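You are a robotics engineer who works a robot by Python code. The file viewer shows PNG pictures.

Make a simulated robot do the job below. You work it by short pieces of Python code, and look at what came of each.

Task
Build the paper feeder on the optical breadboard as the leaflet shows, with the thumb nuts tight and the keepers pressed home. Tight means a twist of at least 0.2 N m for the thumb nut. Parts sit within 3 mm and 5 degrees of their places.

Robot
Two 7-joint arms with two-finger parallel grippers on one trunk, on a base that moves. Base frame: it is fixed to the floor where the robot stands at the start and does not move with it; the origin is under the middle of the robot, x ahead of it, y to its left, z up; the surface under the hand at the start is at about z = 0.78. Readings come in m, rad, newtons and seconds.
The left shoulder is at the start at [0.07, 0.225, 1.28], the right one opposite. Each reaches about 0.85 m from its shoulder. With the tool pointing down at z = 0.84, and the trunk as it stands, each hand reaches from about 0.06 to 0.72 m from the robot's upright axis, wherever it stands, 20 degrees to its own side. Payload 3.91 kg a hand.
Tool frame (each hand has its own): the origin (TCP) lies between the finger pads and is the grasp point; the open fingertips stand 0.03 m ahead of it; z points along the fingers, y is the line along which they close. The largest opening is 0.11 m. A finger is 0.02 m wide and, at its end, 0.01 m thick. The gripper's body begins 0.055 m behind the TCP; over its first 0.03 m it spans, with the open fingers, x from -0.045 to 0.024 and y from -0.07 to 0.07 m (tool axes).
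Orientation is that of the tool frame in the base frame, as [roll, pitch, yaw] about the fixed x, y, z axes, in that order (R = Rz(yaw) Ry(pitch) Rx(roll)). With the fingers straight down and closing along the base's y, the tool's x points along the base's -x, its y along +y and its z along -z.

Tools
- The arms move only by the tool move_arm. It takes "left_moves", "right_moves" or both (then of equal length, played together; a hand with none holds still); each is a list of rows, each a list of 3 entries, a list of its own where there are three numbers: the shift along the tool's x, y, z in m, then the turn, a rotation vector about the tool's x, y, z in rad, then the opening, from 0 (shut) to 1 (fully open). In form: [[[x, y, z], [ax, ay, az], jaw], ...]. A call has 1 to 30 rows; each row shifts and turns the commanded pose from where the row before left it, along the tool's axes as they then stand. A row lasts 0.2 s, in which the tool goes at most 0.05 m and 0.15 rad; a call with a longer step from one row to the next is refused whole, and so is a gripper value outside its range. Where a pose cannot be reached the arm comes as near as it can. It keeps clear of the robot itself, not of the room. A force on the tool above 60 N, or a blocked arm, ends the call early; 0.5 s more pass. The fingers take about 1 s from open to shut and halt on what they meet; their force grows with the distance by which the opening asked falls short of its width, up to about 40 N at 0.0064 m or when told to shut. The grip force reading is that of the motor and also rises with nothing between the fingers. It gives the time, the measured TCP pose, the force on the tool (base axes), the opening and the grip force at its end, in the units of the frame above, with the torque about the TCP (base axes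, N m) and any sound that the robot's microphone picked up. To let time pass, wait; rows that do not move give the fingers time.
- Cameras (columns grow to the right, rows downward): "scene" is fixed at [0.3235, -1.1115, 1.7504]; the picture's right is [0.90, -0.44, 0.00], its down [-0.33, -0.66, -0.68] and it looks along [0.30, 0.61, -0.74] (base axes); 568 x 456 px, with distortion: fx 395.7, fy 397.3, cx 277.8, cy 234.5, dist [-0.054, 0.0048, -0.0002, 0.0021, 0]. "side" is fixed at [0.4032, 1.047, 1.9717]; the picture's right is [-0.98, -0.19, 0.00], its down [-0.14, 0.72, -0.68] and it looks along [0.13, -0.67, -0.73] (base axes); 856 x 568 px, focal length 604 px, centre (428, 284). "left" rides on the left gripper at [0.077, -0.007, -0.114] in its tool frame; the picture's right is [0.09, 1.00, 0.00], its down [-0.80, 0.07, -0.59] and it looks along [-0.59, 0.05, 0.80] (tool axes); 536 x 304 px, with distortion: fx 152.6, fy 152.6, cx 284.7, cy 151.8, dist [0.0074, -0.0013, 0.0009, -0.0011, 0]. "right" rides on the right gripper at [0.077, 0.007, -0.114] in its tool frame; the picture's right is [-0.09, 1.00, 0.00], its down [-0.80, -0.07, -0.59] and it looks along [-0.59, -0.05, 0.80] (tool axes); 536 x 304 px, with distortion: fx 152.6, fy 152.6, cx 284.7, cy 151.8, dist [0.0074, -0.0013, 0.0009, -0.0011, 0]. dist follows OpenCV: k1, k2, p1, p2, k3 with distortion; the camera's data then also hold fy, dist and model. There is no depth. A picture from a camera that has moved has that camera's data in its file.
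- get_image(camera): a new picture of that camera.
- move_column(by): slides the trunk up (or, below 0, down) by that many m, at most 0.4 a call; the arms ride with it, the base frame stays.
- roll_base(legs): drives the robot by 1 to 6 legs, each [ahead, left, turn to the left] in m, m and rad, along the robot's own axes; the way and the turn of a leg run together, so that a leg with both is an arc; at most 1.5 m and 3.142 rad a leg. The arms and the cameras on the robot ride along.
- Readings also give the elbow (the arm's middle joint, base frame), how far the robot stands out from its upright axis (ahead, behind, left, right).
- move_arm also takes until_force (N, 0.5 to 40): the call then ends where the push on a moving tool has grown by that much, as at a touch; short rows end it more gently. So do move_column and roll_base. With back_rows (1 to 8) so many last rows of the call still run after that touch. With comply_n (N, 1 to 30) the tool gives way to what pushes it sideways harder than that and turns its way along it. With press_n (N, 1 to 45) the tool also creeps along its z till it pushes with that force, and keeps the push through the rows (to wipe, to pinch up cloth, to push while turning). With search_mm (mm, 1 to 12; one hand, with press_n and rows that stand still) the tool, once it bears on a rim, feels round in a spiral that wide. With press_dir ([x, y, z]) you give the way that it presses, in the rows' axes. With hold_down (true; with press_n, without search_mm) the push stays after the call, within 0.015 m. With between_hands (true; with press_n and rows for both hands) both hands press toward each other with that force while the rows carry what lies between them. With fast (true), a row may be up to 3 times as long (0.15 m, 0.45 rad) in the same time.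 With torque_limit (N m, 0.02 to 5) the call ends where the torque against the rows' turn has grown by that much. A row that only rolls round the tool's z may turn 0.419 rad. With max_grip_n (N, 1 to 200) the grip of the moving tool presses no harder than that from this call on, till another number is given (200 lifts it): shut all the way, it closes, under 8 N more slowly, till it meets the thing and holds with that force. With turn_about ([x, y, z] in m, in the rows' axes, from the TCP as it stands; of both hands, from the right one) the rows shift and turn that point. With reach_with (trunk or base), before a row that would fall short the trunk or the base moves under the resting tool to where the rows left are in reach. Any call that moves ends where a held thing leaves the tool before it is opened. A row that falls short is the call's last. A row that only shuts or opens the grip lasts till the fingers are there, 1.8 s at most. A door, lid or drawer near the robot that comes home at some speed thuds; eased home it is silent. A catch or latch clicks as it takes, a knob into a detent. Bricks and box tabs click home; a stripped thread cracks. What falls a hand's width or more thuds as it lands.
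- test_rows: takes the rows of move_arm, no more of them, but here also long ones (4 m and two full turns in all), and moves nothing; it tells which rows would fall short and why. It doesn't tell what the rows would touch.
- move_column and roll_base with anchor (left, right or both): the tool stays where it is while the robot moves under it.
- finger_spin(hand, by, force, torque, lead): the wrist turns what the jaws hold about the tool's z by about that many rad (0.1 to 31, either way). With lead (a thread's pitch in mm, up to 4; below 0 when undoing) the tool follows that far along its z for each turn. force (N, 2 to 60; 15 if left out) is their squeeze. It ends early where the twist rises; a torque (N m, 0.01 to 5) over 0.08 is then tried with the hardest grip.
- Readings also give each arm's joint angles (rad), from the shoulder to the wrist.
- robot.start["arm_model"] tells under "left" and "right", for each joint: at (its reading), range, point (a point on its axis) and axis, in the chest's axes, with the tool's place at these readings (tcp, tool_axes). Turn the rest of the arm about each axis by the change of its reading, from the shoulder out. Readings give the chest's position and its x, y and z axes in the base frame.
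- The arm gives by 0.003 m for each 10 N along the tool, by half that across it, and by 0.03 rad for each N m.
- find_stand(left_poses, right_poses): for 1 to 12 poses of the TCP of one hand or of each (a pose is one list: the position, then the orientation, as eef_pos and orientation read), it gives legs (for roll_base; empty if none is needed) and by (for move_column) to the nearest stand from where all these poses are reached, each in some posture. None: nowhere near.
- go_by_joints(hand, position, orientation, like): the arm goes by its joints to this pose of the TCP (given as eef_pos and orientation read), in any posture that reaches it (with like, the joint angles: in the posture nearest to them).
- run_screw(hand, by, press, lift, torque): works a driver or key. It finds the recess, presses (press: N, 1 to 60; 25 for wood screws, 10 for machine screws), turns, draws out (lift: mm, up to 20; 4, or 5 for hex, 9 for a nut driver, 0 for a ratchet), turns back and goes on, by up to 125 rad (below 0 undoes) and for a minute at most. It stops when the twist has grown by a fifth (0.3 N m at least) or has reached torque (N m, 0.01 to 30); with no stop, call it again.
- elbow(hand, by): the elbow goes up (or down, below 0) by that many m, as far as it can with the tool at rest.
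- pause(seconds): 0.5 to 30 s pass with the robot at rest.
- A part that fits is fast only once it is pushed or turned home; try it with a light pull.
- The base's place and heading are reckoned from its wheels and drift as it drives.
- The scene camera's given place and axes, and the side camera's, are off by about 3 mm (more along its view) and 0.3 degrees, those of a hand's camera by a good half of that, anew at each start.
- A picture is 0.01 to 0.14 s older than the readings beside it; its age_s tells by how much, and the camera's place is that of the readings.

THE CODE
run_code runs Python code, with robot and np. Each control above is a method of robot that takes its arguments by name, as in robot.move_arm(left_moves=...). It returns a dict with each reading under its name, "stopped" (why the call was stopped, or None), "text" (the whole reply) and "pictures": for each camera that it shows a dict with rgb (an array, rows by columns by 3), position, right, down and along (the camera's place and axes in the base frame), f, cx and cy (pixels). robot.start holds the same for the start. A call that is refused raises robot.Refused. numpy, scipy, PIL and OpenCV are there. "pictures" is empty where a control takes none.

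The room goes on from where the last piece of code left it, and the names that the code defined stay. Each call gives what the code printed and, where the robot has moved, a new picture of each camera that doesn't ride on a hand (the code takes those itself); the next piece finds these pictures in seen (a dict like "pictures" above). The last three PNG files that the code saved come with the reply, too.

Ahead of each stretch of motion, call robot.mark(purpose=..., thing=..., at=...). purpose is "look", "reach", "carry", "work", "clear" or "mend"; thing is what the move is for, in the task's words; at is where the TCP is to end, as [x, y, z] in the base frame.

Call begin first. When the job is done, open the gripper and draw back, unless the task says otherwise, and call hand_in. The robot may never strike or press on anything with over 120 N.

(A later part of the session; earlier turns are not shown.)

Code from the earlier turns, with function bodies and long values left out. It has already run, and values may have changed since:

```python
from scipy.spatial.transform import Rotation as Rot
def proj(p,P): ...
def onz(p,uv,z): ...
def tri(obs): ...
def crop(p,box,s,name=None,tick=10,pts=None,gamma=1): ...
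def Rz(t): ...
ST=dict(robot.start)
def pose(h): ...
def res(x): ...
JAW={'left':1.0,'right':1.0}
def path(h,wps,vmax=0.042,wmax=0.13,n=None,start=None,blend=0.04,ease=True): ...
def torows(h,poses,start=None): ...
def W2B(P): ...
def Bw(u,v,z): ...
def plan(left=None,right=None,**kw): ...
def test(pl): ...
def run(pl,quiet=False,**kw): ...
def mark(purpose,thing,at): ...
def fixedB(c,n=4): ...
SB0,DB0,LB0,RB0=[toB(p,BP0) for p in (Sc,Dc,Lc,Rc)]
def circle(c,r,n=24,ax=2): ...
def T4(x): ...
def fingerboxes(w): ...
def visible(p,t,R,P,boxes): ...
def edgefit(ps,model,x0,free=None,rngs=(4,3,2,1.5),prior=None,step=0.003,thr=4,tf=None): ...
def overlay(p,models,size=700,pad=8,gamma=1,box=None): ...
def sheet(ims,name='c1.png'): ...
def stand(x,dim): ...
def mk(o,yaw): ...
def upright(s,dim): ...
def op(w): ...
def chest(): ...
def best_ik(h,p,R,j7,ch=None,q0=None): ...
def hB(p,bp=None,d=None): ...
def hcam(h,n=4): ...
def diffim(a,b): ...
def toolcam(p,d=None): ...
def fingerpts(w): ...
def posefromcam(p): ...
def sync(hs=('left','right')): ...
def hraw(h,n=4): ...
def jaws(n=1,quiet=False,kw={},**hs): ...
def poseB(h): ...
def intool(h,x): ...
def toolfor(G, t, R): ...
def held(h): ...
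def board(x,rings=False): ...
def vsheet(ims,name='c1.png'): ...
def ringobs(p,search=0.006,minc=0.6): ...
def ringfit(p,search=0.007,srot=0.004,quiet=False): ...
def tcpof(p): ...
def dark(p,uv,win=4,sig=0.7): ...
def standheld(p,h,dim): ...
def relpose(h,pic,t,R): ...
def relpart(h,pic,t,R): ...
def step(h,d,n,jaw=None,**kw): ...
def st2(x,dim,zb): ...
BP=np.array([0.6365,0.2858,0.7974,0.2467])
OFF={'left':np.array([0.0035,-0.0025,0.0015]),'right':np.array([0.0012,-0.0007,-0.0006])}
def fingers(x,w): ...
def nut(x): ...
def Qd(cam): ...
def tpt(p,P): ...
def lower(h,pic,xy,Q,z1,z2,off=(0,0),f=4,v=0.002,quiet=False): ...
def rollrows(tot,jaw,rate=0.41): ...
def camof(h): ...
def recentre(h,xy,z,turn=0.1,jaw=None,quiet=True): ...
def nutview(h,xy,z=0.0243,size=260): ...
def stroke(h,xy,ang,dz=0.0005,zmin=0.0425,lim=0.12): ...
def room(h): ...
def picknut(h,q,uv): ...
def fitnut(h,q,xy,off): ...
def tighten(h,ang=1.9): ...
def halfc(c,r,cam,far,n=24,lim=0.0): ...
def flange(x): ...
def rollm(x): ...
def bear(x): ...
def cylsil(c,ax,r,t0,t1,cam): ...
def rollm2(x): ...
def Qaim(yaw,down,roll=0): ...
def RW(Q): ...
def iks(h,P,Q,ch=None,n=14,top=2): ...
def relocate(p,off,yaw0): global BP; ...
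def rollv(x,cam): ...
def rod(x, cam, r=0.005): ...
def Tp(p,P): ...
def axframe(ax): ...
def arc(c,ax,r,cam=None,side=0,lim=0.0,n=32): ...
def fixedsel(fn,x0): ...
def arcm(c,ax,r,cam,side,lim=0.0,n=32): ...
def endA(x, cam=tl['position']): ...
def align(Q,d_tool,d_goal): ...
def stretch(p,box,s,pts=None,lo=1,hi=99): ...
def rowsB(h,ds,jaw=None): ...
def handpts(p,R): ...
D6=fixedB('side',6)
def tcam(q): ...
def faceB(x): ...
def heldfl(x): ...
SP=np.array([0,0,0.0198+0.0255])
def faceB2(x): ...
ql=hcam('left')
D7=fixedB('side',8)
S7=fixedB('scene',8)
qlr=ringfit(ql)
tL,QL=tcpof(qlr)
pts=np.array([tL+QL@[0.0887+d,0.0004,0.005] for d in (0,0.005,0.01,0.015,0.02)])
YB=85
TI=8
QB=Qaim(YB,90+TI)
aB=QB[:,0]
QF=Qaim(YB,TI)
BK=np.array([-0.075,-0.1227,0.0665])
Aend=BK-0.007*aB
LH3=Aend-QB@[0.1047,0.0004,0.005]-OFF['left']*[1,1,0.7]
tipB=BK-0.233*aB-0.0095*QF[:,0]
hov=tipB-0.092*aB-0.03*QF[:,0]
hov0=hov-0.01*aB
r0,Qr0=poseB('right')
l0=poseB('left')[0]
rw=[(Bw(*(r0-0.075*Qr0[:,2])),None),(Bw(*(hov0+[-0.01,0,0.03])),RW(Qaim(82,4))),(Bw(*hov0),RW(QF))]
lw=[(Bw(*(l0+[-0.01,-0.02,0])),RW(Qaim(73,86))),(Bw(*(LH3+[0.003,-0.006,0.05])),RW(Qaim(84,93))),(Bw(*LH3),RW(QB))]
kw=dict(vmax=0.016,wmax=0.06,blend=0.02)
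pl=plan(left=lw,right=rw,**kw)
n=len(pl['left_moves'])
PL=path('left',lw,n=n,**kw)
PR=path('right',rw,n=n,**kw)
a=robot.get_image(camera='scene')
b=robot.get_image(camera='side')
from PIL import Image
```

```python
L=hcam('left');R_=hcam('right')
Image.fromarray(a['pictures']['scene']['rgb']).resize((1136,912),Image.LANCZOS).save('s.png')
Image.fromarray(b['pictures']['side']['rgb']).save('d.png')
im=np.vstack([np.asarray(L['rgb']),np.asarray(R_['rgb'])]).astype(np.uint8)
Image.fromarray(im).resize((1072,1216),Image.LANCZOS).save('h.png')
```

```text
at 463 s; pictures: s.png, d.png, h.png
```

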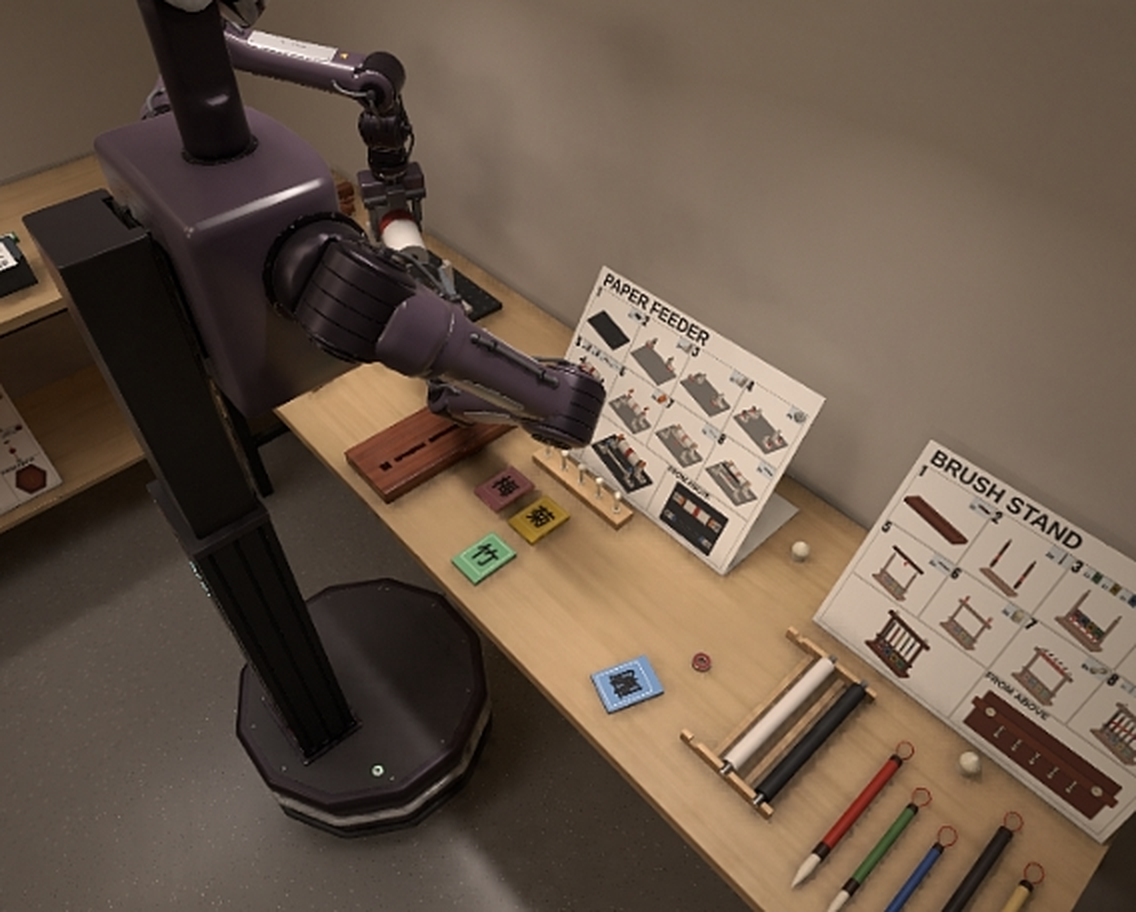

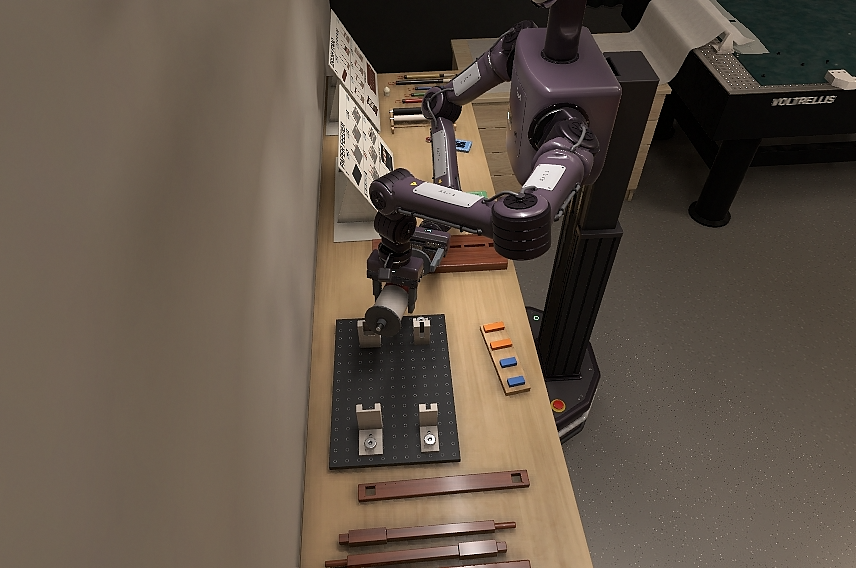

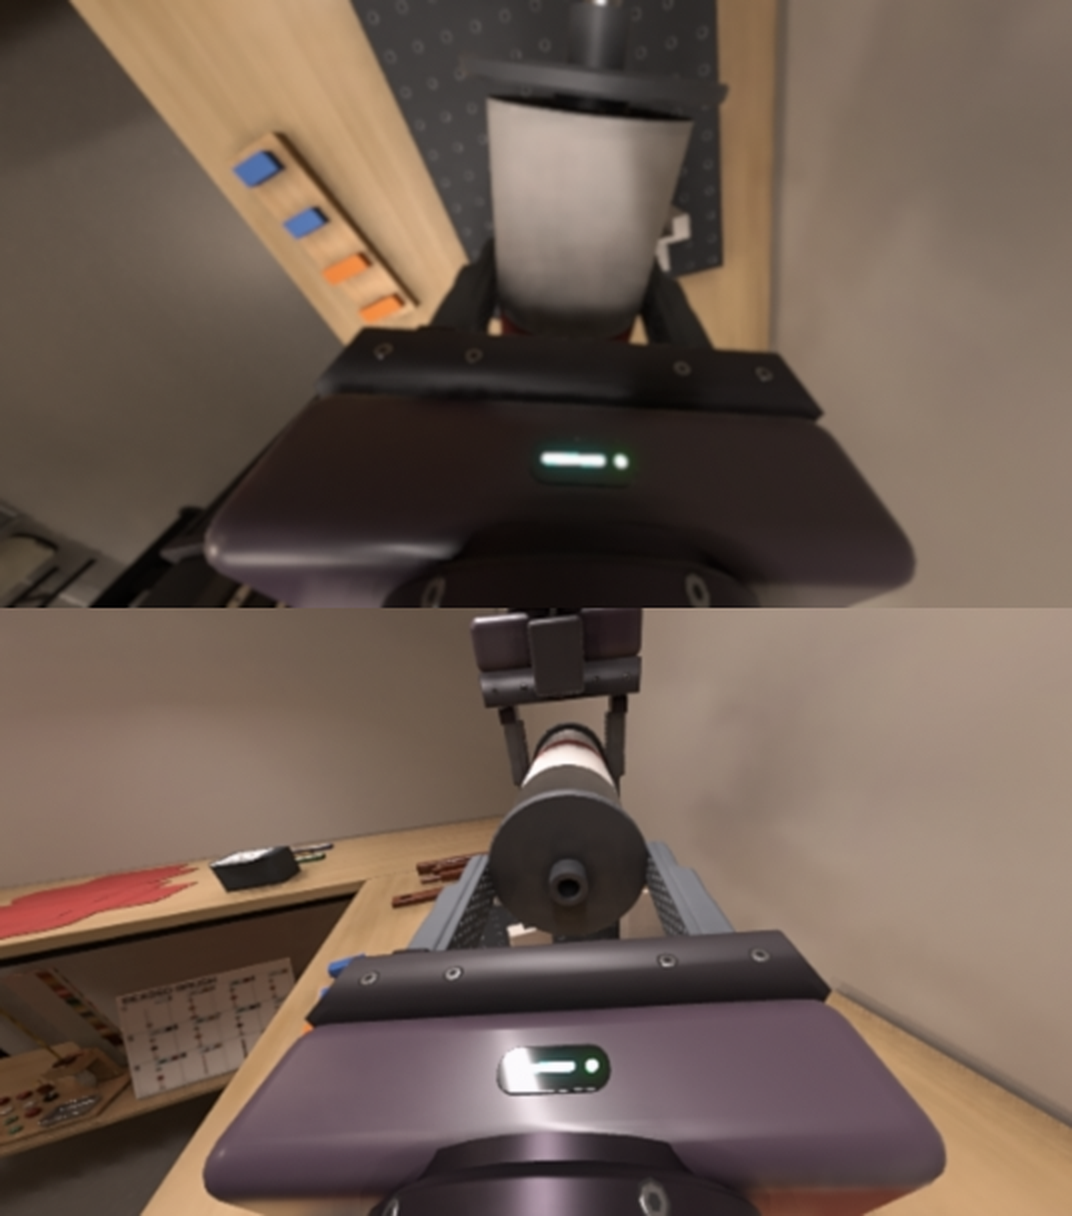

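```python
for n in ['LH3','QB','BK','hov0','QF','tipB','SP','OFF']:
    print(n, globals().get(n))
def simulate(pl):
    out={}
    for k,rows in pl.items():
        h=k[:-6];p,R=pose(h);o=[(W2B(p),Rz(BP[3]).T@R)]
        for d,w,j in rows:
            p=p+R@np.array(d);R=R@Rot.from_rotvec(w).as_matrix();o.append((W2B(p),Rz(BP[3]).T@R))
        out[h]=o
    return out
S=simulate(pl)
for (pl_,Ql),(pr,Qr) in zip(S['left'],S['right']):
    tip=pl_+Ql@np.array([-0.1283,0.0004,0.015]);sp=pr+Qr@np.array([0,0,0.0453]);A=pl_+Ql@np.array([0.1047,0.0004,0.005])
    print(pl_,pr,'A',A,'tip-sp',np.round((tip-sp)*1000,0))
```

```text
LH3 [-0.0885 -0.2297  0.0859]
QB [[ 0.0863  0.9962 -0.0121]
 [ 0.9865 -0.0872 -0.1386]
 [-0.1392  0.     -0.9903]]
BK [-0.075  -0.1227  0.0665]
hov0 [-0.1044 -0.4587  0.074 ]
QF [[ 0.0121  0.9962  0.0863]
 [ 0.1386 -0.0872  0.9865]
 [ 0.9903 -0.     -0.1392]]
tipB [-0.0952 -0.3539  0.0895]
SP [0.     0.     0.0453]
OFF {'left': array([ 0.0035, -0.0025,  0.0015]), 'right': array([ 0.0012, -0.0007, -0.0006])}
[-0.018  -0.0877  0.1951] [-0.0766 -0.2465  0.1564] A [0.0179 0.0103 0.205 ] tip-sp [ 1. -1. -1.]
[-0.021  -0.0938  0.1951] [-0.0792 -0.2539  0.1551] A [0.0134 0.0049 0.2027] tip-sp [ 2. -1.  3.]
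[-0.027  -0.1058  0.1944] [-0.0846 -0.2687  0.1526] A [ 0.0045 -0.0058  0.1975] tip-sp [ 5. -0. 10.]
[-0.0325 -0.1177  0.1905] [-0.0899 -0.2835  0.15  ] A [-0.003  -0.0171  0.1919] tip-sp [ 7.  1. 11.]
[-0.0378 -0.1296  0.185 ] [-0.0952 -0.2983  0.1475] A [-0.0101 -0.0285  0.1852] tip-sp [9. 4. 9.]
[-0.0432 -0.1415  0.1795] [-0.0997 -0.3133  0.1445] A [-0.0173 -0.0399  0.1785] tip-sp [11.  6.  8.]
[-0.0485 -0.1533  0.174 ] [-0.1026 -0.3284  0.1409] A [-0.0244 -0.0514  0.1718] tip-sp [11.  8.  8.]
[-0.0538 -0.1652  0.1685] [-0.1041 -0.3437  0.1366] A [-0.0316 -0.0628  0.1651] tip-sp [10. 10. 10.]
[-0.0592 -0.1771  0.1631] [-0.1055 -0.359   0.1323] A [-0.0387 -0.0744  0.1584] tip-sp [10. 13. 11.]
[-0.0645 -0.189   0.1576] [-0.1068 -0.3742  0.1279] A [-0.0459 -0.086   0.1517] tip-sp [ 9. 15. 13.]
[-0.0698 -0.2009  0.1521] [-0.1082 -0.3895  0.1236] A [-0.0531 -0.0976  0.1451] tip-sp [ 8. 18. 14.]
[-0.0752 -0.2127  0.1466] [-0.1096 -0.4048  0.1193] A [-0.0603 -0.1093  0.1384] tip-sp [ 7. 20. 15.]
[-0.0803 -0.224   0.1407] [-0.1109 -0.4201  0.1149] A [-0.0673 -0.1205  0.1313] tip-sp [ 7. 24. 17.]
[-0.0841 -0.2312  0.1323] [-0.1123 -0.4354  0.1106] A [-0.0728 -0.1275  0.1216] tip-sp [ 7. 31. 15.]
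[-0.0863 -0.2336  0.1208] [-0.1133 -0.4499  0.1056] A [-0.0756 -0.1301  0.1076] tip-sp [ 8. 43. 13.]
[-0.0872 -0.2322  0.107 ] [-0.1115 -0.4577  0.096 ] A [-0.077  -0.1291  0.0912] tip-sp [ 7. 52. 13.]
[-0.0881 -0.2305  0.093 ] [-0.1069 -0.4587  0.0816] A [-0.0784 -0.1277  0.0747] tip-sp [ 3. 55. 18.]
[-0.0885 -0.2297  0.0859] [-0.1044 -0.4587  0.074 ] A [-0.0791 -0.1271  0.0664] tip-sp [ 1. 56. 21.]
at 463 s; pictures: none, as the robot has not moved
```

```python
ex=[0.006,0.014,0.02,0.022,0.022,0.022,0.022,0.022,0.022,0.02,0.018,0.014,0.008,0.003,0,0,0]
poses=[]
for (pr,Qr),e in zip(S['right'][1:],ex):
    poses.append((Bw(*(pr-Qr[:,2]*e)),RW(Qr),JAW['right']))
pl2=dict(pl);pl2['right_moves']=torows('right',poses)
r=test(pl2)
```

```text
17 rows
every row is in reach
at 463 s; pictures: scene, side
```

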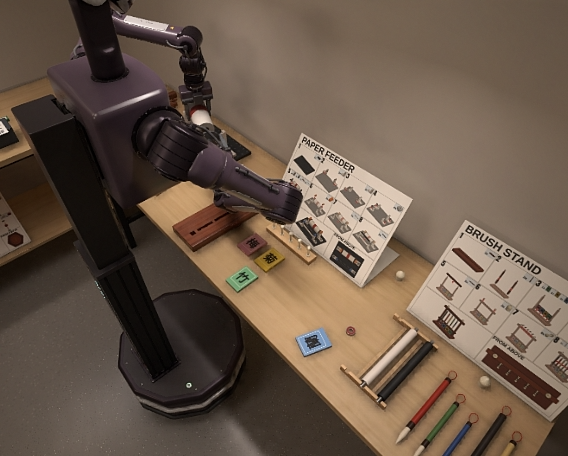

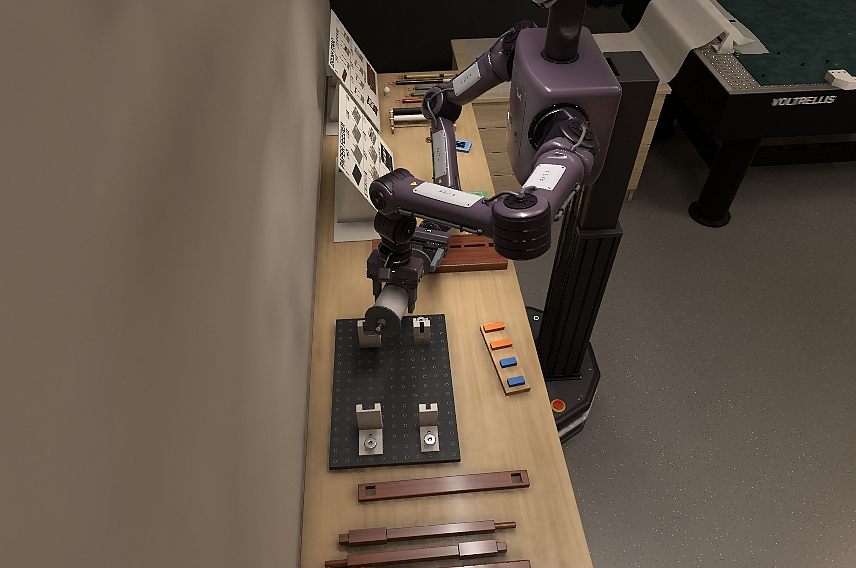

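```python
mark('mend','shaft',Bw(*LH3))
r=run(pl2)
L=hcam('left');R_=hcam('right')
im=np.vstack([np.asarray(L['rgb']),np.asarray(R_['rgb'])]).astype(np.uint8)
Image.fromarray(im).resize((1072,1216),Image.LANCZOS).save('h.png')
D=fixedB('side');c=proj(D,np.array([-0.08,-0.15,0.06]))
crop(D,(c[0]-60,c[1]-60,c[0]+60,c[1]+50),7,'d.png',gamma=0.8)
```

```text
left p [0.6072 0.0375 0.8827] B [-0.0901 -0.2322  0.0853] cam 85.0 zax [ 0.0203 -0.1411 -0.9898] F [0.5, 0.4, -4.2] M [0.05, -0.01, 0.02] w 0.0655 g 39.8 q [ 1.6   0.96 -2.11  2.09 -0.98 -0.16  0.96]
right p [ 0.6486 -0.1849  0.8703] B [-0.1046 -0.4579  0.0729] cam 84.5 zax [-0.1567  0.9782 -0.1364] F [0.7, 0.0, -1.1] M [0.01, 0.0, 0.0] w 0.0774 g 40.5 q [ 1.    0.88 -2.17  1.73  0.46  0.59 -2.3 ]
t 466.9 stopped: None | left joints allow a turn about the tool's z of: [4.014, -2.094] right joints allow a turn about the tool's z of: [6.283, -0.873]
at 467 s; pictures: scene, side, h.png, d.png
```

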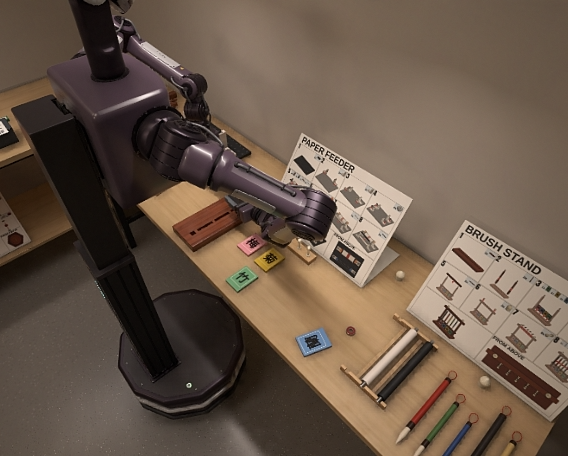

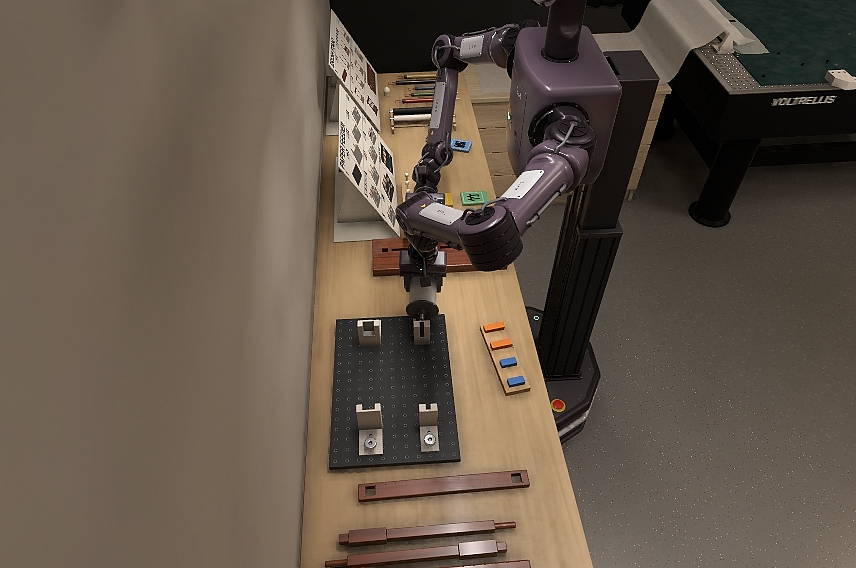

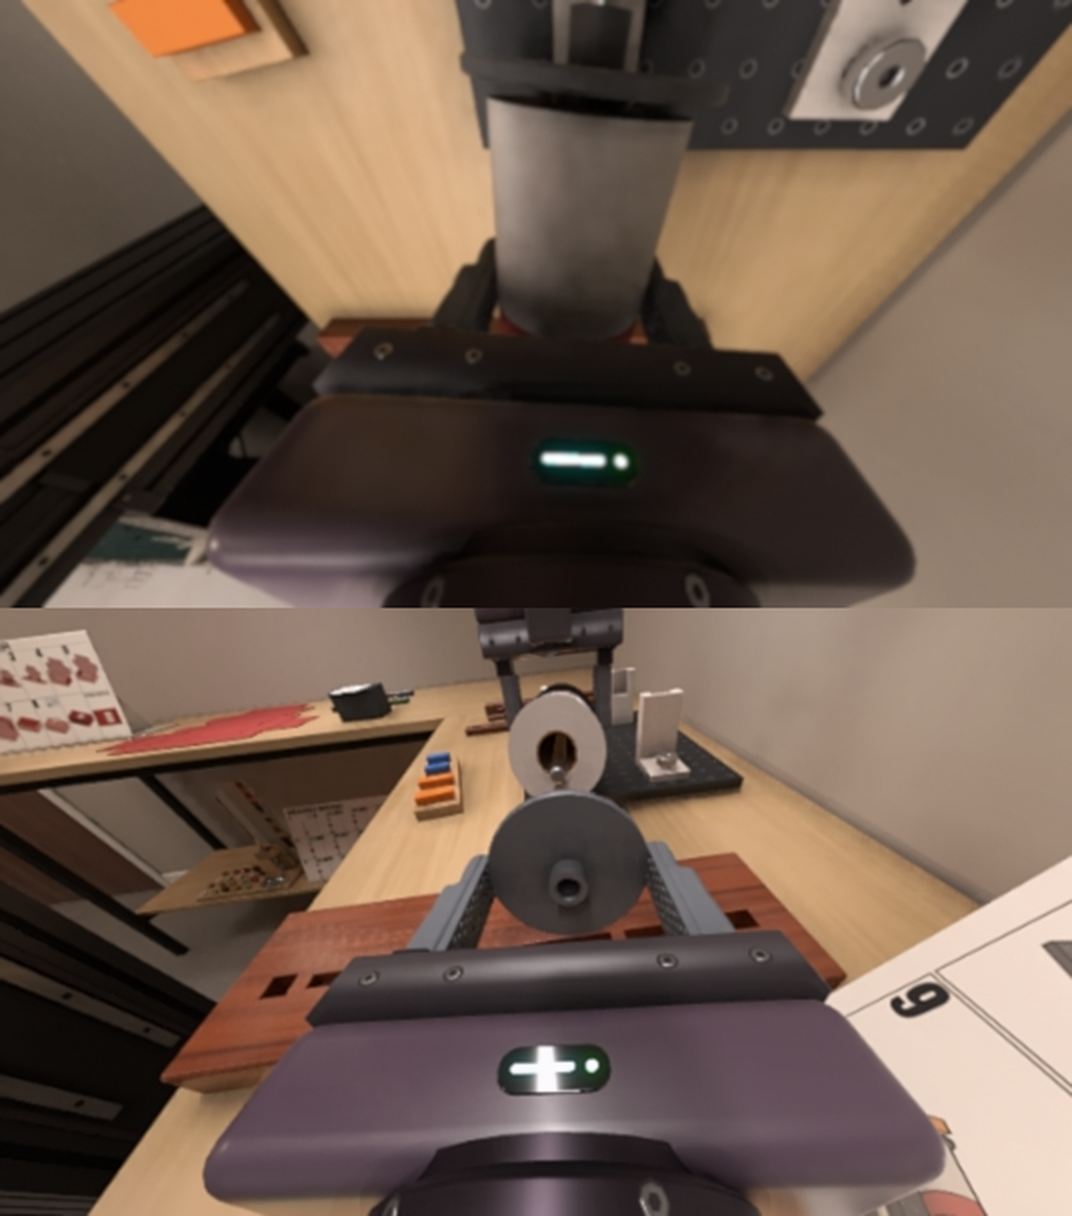

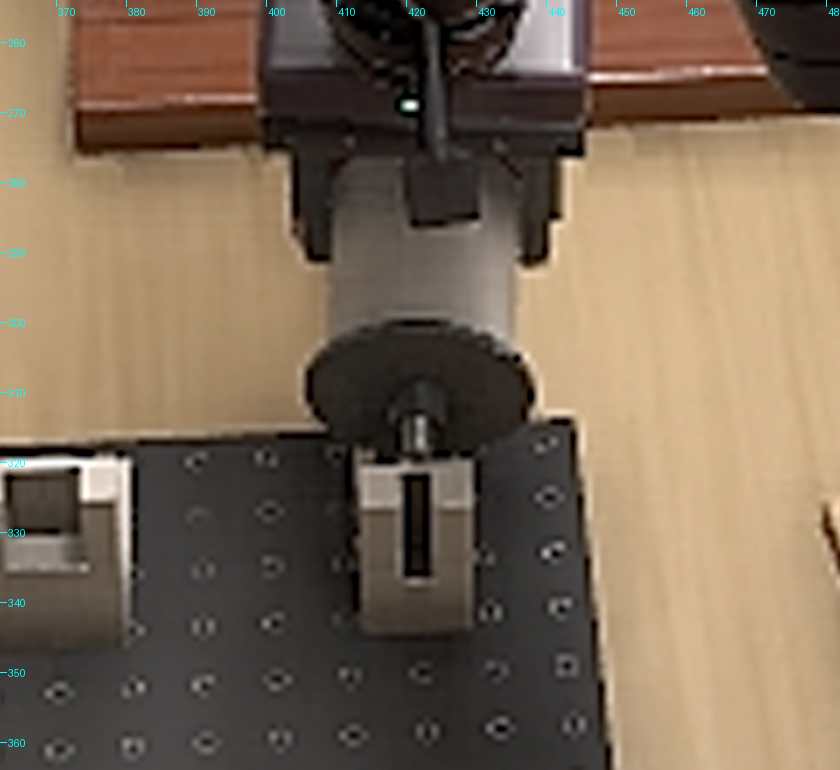

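```python
q=ringfit(L);t,Q=tcpof(q);print(t,Q)
print('A end',tpt(q,[0.1047,0.0004,0.005]),'disc bottom',tpt(q,[0.078,0.0004,0.045]))
print('side px',proj(D,tpt(q,[[0.1047,0.0004,0.005],[0.094,0.0004,0.005]])),proj(D,np.array([-0.075,-0.1233,0.072])))
tl=tcam(L)
stretch(L,(220,0,380,70),6).save('h.png')
stretch(R_,(240,25,320,105),10).save('d.png')
```

```text
left rings 7 res 0.06 tcp shift mm [ 1.6 -1.3  0.2] rot [-0.0005  0.0002 -0.0038]
[-0.0858 -0.232   0.0858] [[ 0.0896  0.9959 -0.0123]
 [ 0.9856 -0.0905 -0.1429]
 [-0.1434  0.0007 -0.9897]]
A end [-0.0761 -0.1296  0.0659] disc bottom [-0.079  -0.1616  0.0301]
side px [[421.1536 319.2824]
 [421.2922 315.4632]] [420.8155 319.6947]
at 467 s; pictures: h.png, d.png
```

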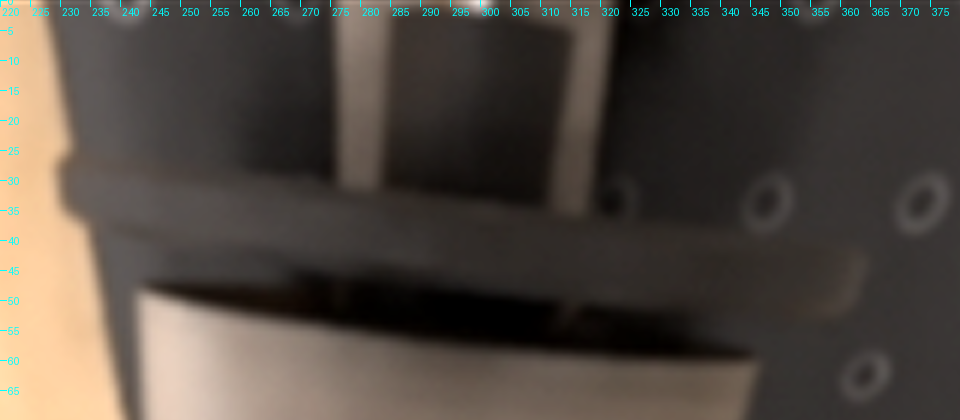

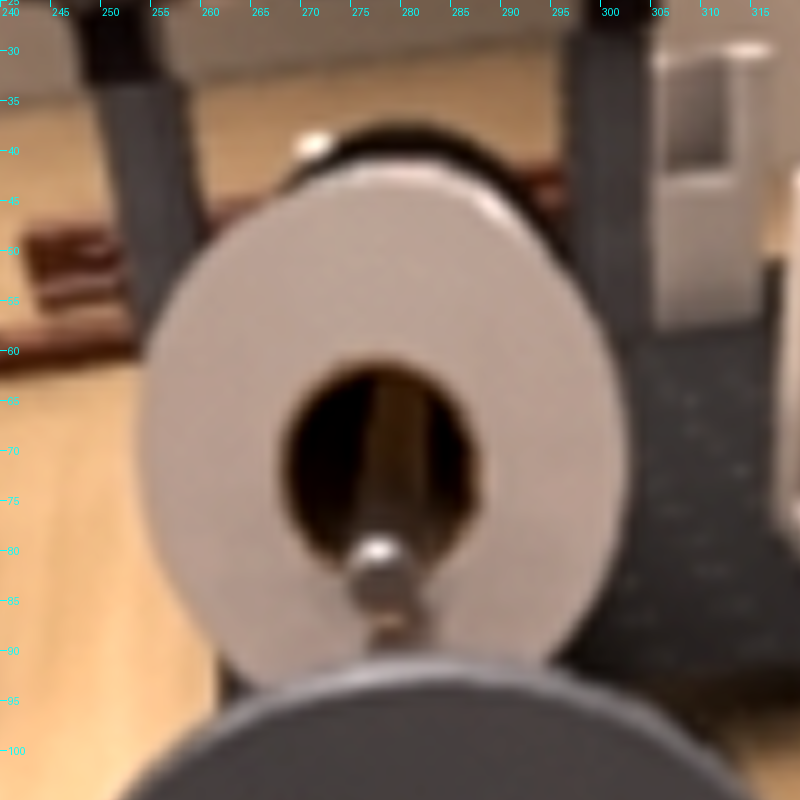

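```python
p,Rw=pose('left');mark('mend','shaft',p+Rw[:,0]*0.0225)
rows=[[[d,0,-d*0.04],[0,0,0],JAW['left']] for d in [0.004]*4+[0.003,0.002,0.002,0.0015,0.0015]]
r=run({'left_moves':rows},until_force=3)
L=hcam('left');R_=hcam('right')
q=ringfit(L);t,Q=tcpof(q);print(t)
print('hub A face',tpt(q,[0.0887,0.0004,0.005]))
stretch(L,(220,0,380,70),6).save('h.png')
stretch(R_,(240,25,320,105),10).save('d.png')
```

```text
left p [0.6038 0.0592 0.882 ] B [-0.0881 -0.2103  0.0846] cam 85.0 zax [ 0.0203 -0.1411 -0.9898] F [0.7, -1.4, -3.4] M [0.03, 0.0, 0.02] w 0.0655 g 39.9 q [ 1.6   1.02 -2.12  2.08 -0.98 -0.15  0.88]
t 469.1 stopped: stopped in row 9 (left hand): the force on the tool changed by as much as was asked; the commanded pose now lies on the row's line, as far along as the tool got | left joints allow a turn about the tool's z of: [4.014, -2.094] stopped in row 9 (left hand): the force on the tool changed by as much as was asked; the commanded pose now lies on the row's line, as far along as the tool got
left rings 11 res 0.06 tcp shift mm [ 2.  -1.4  0.6] rot [-0.001  -0.0012 -0.0028]
[-0.085  -0.2113  0.0839]
hub A face [-0.0768 -0.1246  0.0663]
at 469 s; pictures: scene, side, h.png, d.png
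```

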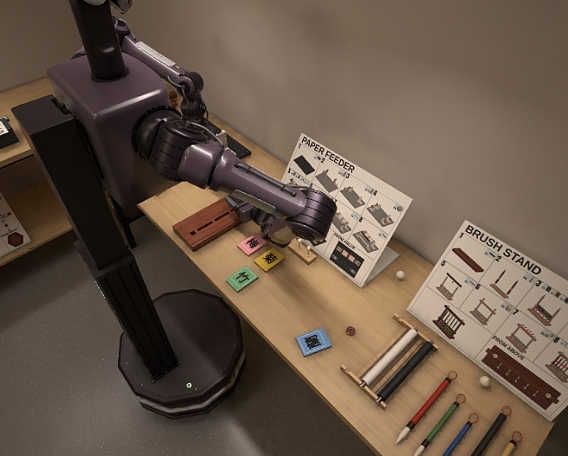

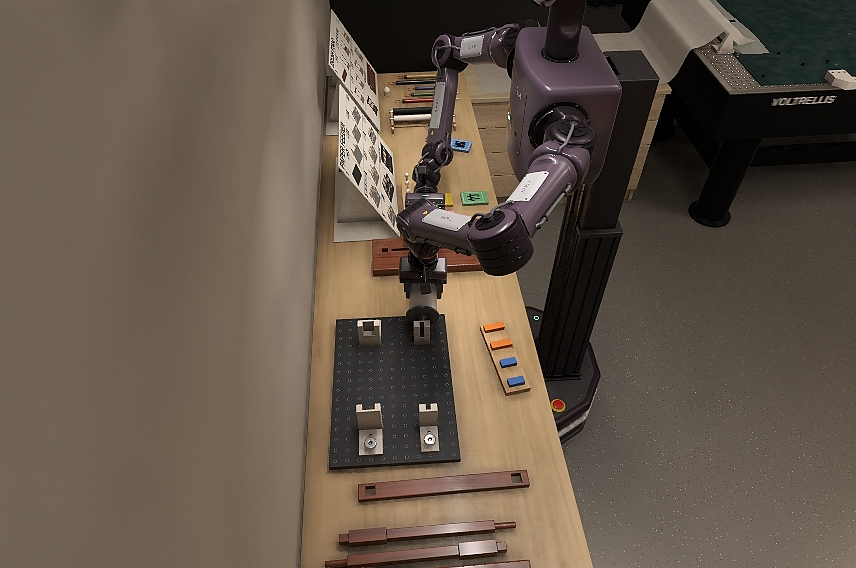

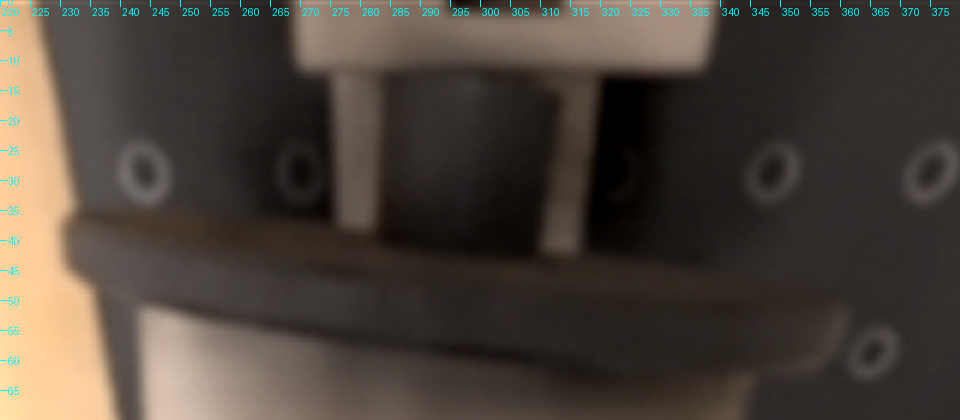

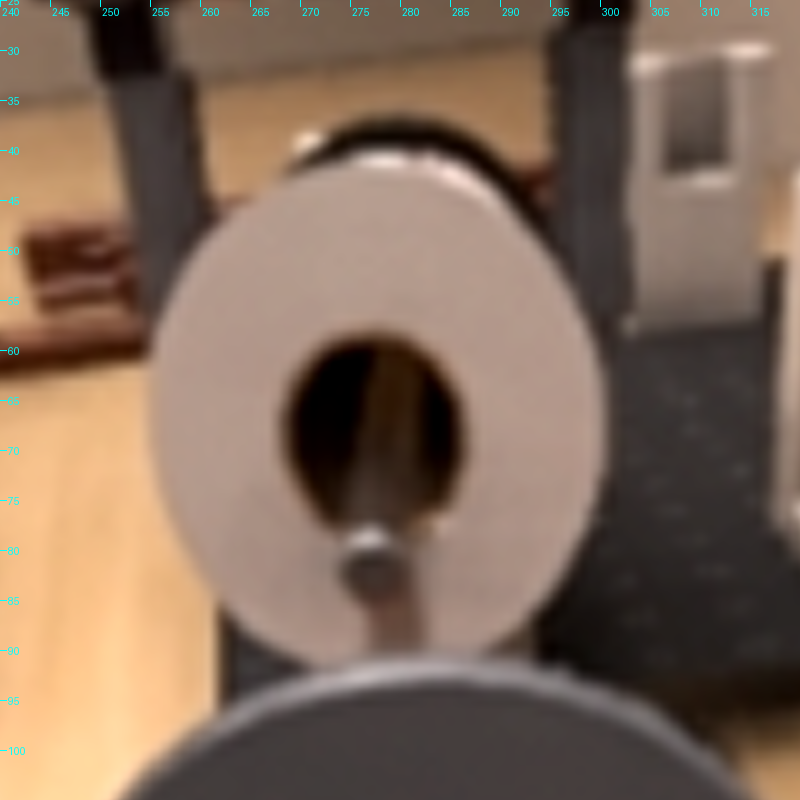

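```python
R_=hcam('right',8);tr=tcam(R_);cam=tr['position']
tR_,QR_=tcpof(R_);tL_,QL_=tcpof(q)
def toR(P): return (np.asarray(P)-(tR_+OFF['right']))@QR_
c0=toR(tL_+QL_@np.array([-0.1103,0.0004,0.005]));ax0=QR_.T@QL_[:,0];print('kin face',c0,'ax',ax0/ax0[2])
x0=np.r_[c0,ax0[0]/ax0[2],ax0[1]/ax0[2]]
def faceB3(x):
    c=np.array(x[:3]);ax=np.array([x[3],x[4],1]);ax/=np.linalg.norm(ax);E=[];K=[]
    for e,k in [arcm(c,ax,0.0334,cam,1,-0.75,48),arcm(c,ax,0.0129,cam,1,-0.6,20),arcm(c+0.185*ax,ax,0.04,cam,1,0.75)]: E+=e;K+=k
    return E,K
m=fixedsel(faceB3,x0);xf=edgefit([tr],m,x0,step=0.002)
xh0=[0,0,0.0198,0,0,0.005];mh=fixedsel(heldfl,xh0);xh=edgefit([tr],mh,xh0,step=0.002)
xh2=edgefit([tr],mh,xh0,free=[0,1,2,5],step=0.002)
sheet([overlay(tr,[m(xf)],box=(245,30,310,100)),overlay(tr,[mh(xh)],box=(235,85,335,170))],'h.png') if False else None
a_=overlay(tr,[m(xf)],box=(245,30,310,100));a_.save('h.png');overlay(tr,[mh(xh)],box=(235,85,335,170)).save('d.png')
stretch(tr,(266,68,290,92),30).save('s.png')
```

```text
kin face [ 0.0406 -0.0027  0.1337] ax [-0.0054  0.0034  1.    ]
fit [ 0.0406 -0.0055  0.1379 -0.005  -0.0002] n 123 med 0.13
fit [-0.0007  0.0001  0.0212 -0.0199 -0.0045  0.0053] n 99 med 0.19
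fit [-0.0005  0.0001  0.0204  0.      0.      0.006 ] n 98 med 0.15
at 469 s; pictures: h.png, d.png, s.png
```

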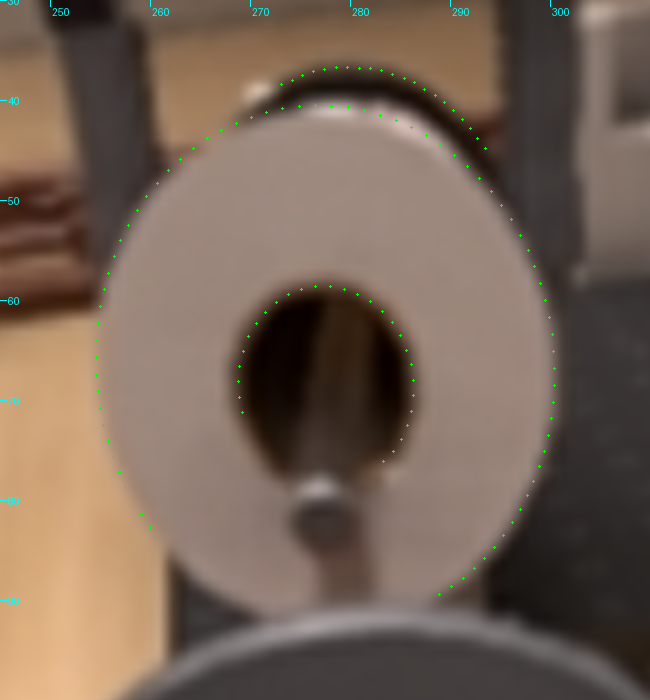

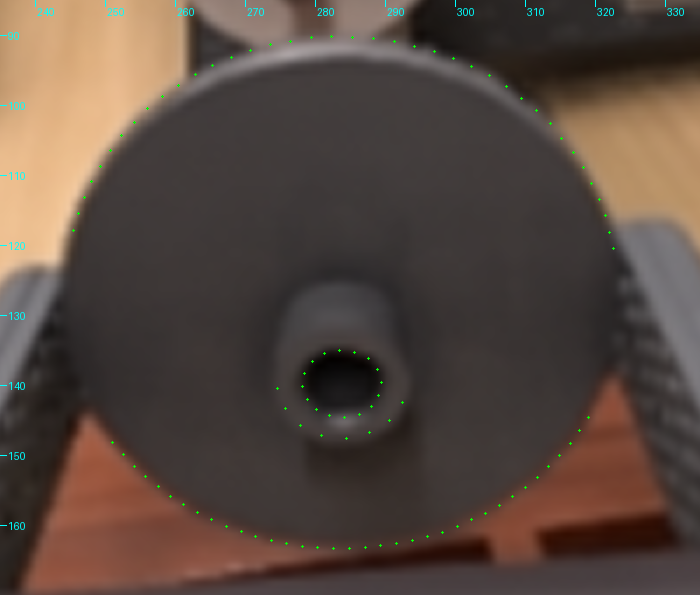

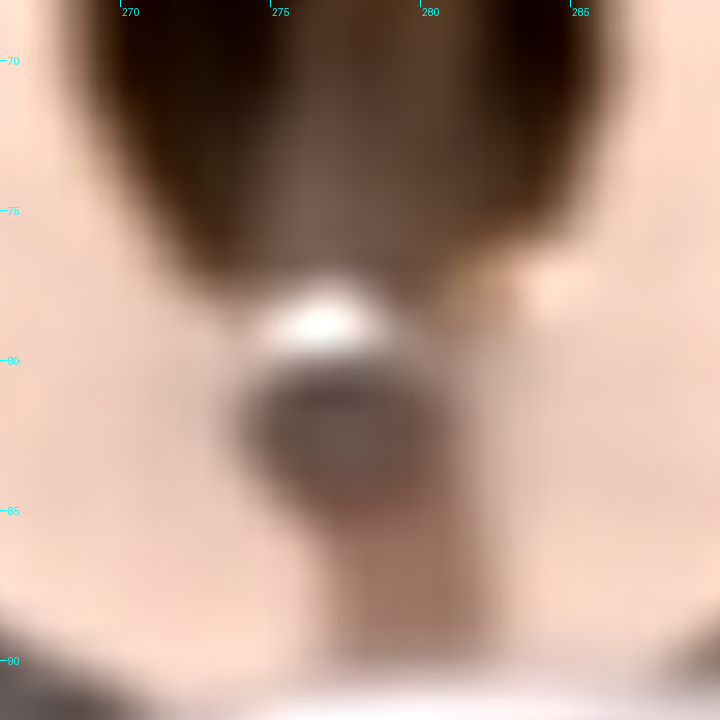

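```python
for zf in (0.1337,0.136,0.1379):
    fc=onz(tr,proj(tr,xf[:3]),zf);tip=onz(tr,np.array([277.2,81.7]),zf-0.034)
    print(zf,fc,tip,tip-fc)
tip=onz(tr,np.array([277.2,81.7]),0.102)
P=np.array([e[0] for e in circle(tip,0.005,16)])
stretch(tr,(266,68,290,92),30,pts=proj(tr,P)).save('s.png')
```

```text
0.1337 [ 0.0412 -0.0053  0.1337] [ 0.0313 -0.0058  0.0997] [-0.0099 -0.0005 -0.034 ]
0.136 [ 0.0409 -0.0054  0.136 ] [ 0.0308 -0.0059  0.102 ] [-0.0101 -0.0005 -0.034 ]
0.1379 [ 0.0406 -0.0055  0.1379] [ 0.0304 -0.0061  0.1039] [-0.0102 -0.0006 -0.034 ]
at 469 s; pictures: s.png
```

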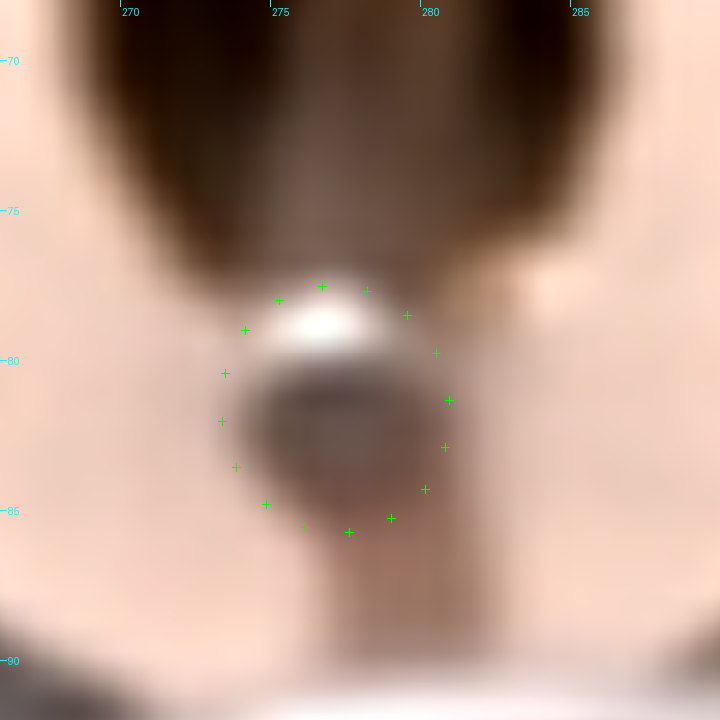

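```python
p,Rw=pose('right');fc0=np.array([0.0409,-0.0054,0.136])
d=np.array([0.032,-0.0057,0.0515])
w1=p+Rw@np.array([0.029,-0.005,0.025]);w2=p+Rw@d
pl=plan(right=[(w1,Rw,None),(w2,Rw,None)],vmax=0.018,blend=0.015);test(pl)
mark('carry','flange',w2);r=run(pl)
R_=hcam('right',8);tr=tcam(R_);cam=tr['position']
x0=np.r_[fc0-d,-0.005,0.0]
def faceB4(x):
    c=np.array(x[:3]);ax=np.array([x[3],x[4],1]);ax/=np.linalg.norm(ax);E=[];K=[]
    for e,k in [arcm(c,ax,0.0334,cam,1,0.3,48),arcm(c+0.185*ax,ax,0.04,cam,1,0.6,48)]: E+=e;K+=k
    return E,K
m=fixedsel(faceB4,x0);xf2=edgefit([tr],m,x0,free=[0,1,3,4],step=0.002);print(x0)
overlay(tr,[m(xf2)],box=(235,35,330,130)).save('h.png')
```

```text
5 rows
every row is in reach
right p [ 0.6344 -0.1305  0.8961] B [-0.105  -0.4017  0.0987] cam 84.6 zax [-0.1577  0.978  -0.1364] F [0.4, 0.1, 0.0] M [0.0, 0.0, 0.01] w 0.0774 g 39.7 q [ 1.02  0.8  -2.13  1.8   0.41  0.44 -2.29]
t 470.5 stopped: None | right joints allow a turn about the tool's z of: [6.109, -0.873]
fit [ 0.0069  0.0011  0.0845 -0.005  -0.002 ] n 68 med 0.13
[ 0.0089  0.0003  0.0845 -0.005   0.    ]
at 471 s; pictures: scene, side, h.png
```

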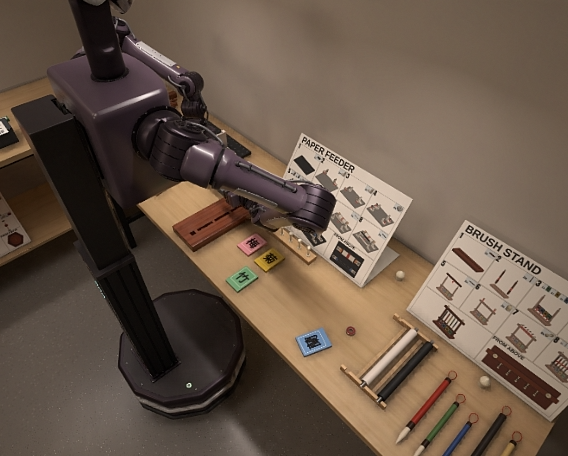

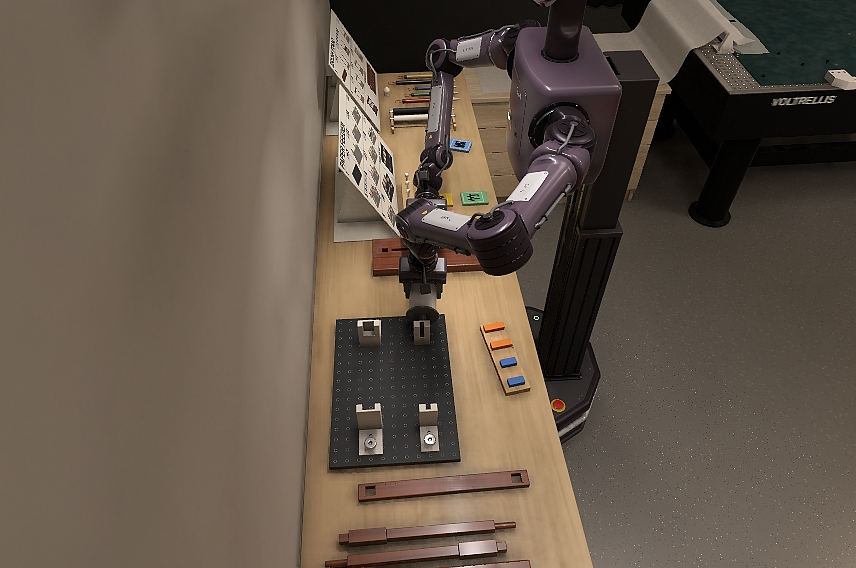

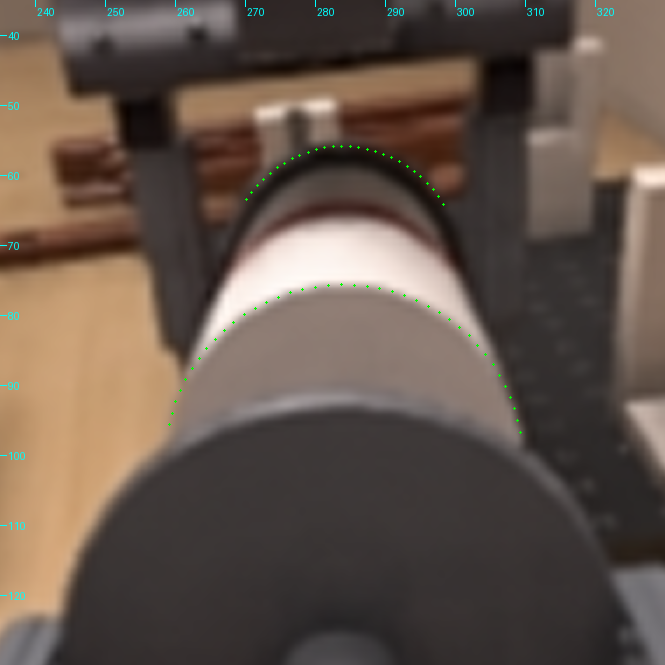

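```python
p,Rw=pose('right');mark('work','flange',p+Rw@np.array([-0.0017,0.0008,0.0135]))
j=JAW['right'];rows=[[[-0.0017,0.0008,0.0015],[0,0,0],j]]+[[[0,0,0.0015],[0,0,0],j]]*4+[[[0,0,0.002],[0,0,0],j]]*3
r=run({'right_moves':rows},until_force=4)
print(ST['left_wrist_force'])
R_=hcam('right',8);tr=tcam(R_);cam=tr['position']
p2,_=pose('right');dd=Rw.T@(p2-p);print(dd)
x0=np.r_[xf2[:3]-dd,-0.005,0.0]
m=fixedsel(faceB4,x0);xf3=edgefit([tr],m,x0,free=[0,1,3,4],step=0.002);print(x0)
xh=edgefit([tr],mh,xh0,step=0.002)
overlay(tr,[m(xf3),mh(xh)],box=(225,40,340,170)).save('h.png')
L=hcam('left');stretch(L,(220,0,380,70),6).save('d.png')
```

```text
right p [ 0.6332 -0.1187  0.8925] B [-0.1033 -0.39    0.0951] cam 84.6 zax [-0.1577  0.978  -0.1364] F [0.9, 0.7, -0.8] M [-0.01, -0.02, -0.02] w 0.0774 g 40.0 q [ 1.    0.77 -2.12  1.78  0.42  0.42 -2.29]
t 472.6 stopped: None | right joints allow a turn about the tool's z of: [6.283, -0.873]
[0.0, -0.7, -3.8]
[-0.0034  0.0015  0.0115]
fit [ 0.009  -0.0001  0.073  -0.0016 -0.0005] n 68 med 0.14
[ 0.0103 -0.0004  0.073  -0.005   0.    ]
fit [-0.0005  0.0002  0.0214 -0.0204 -0.0059  0.0053] n 93 med 0.13
at 473 s; pictures: scene, side, h.png, d.png
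```

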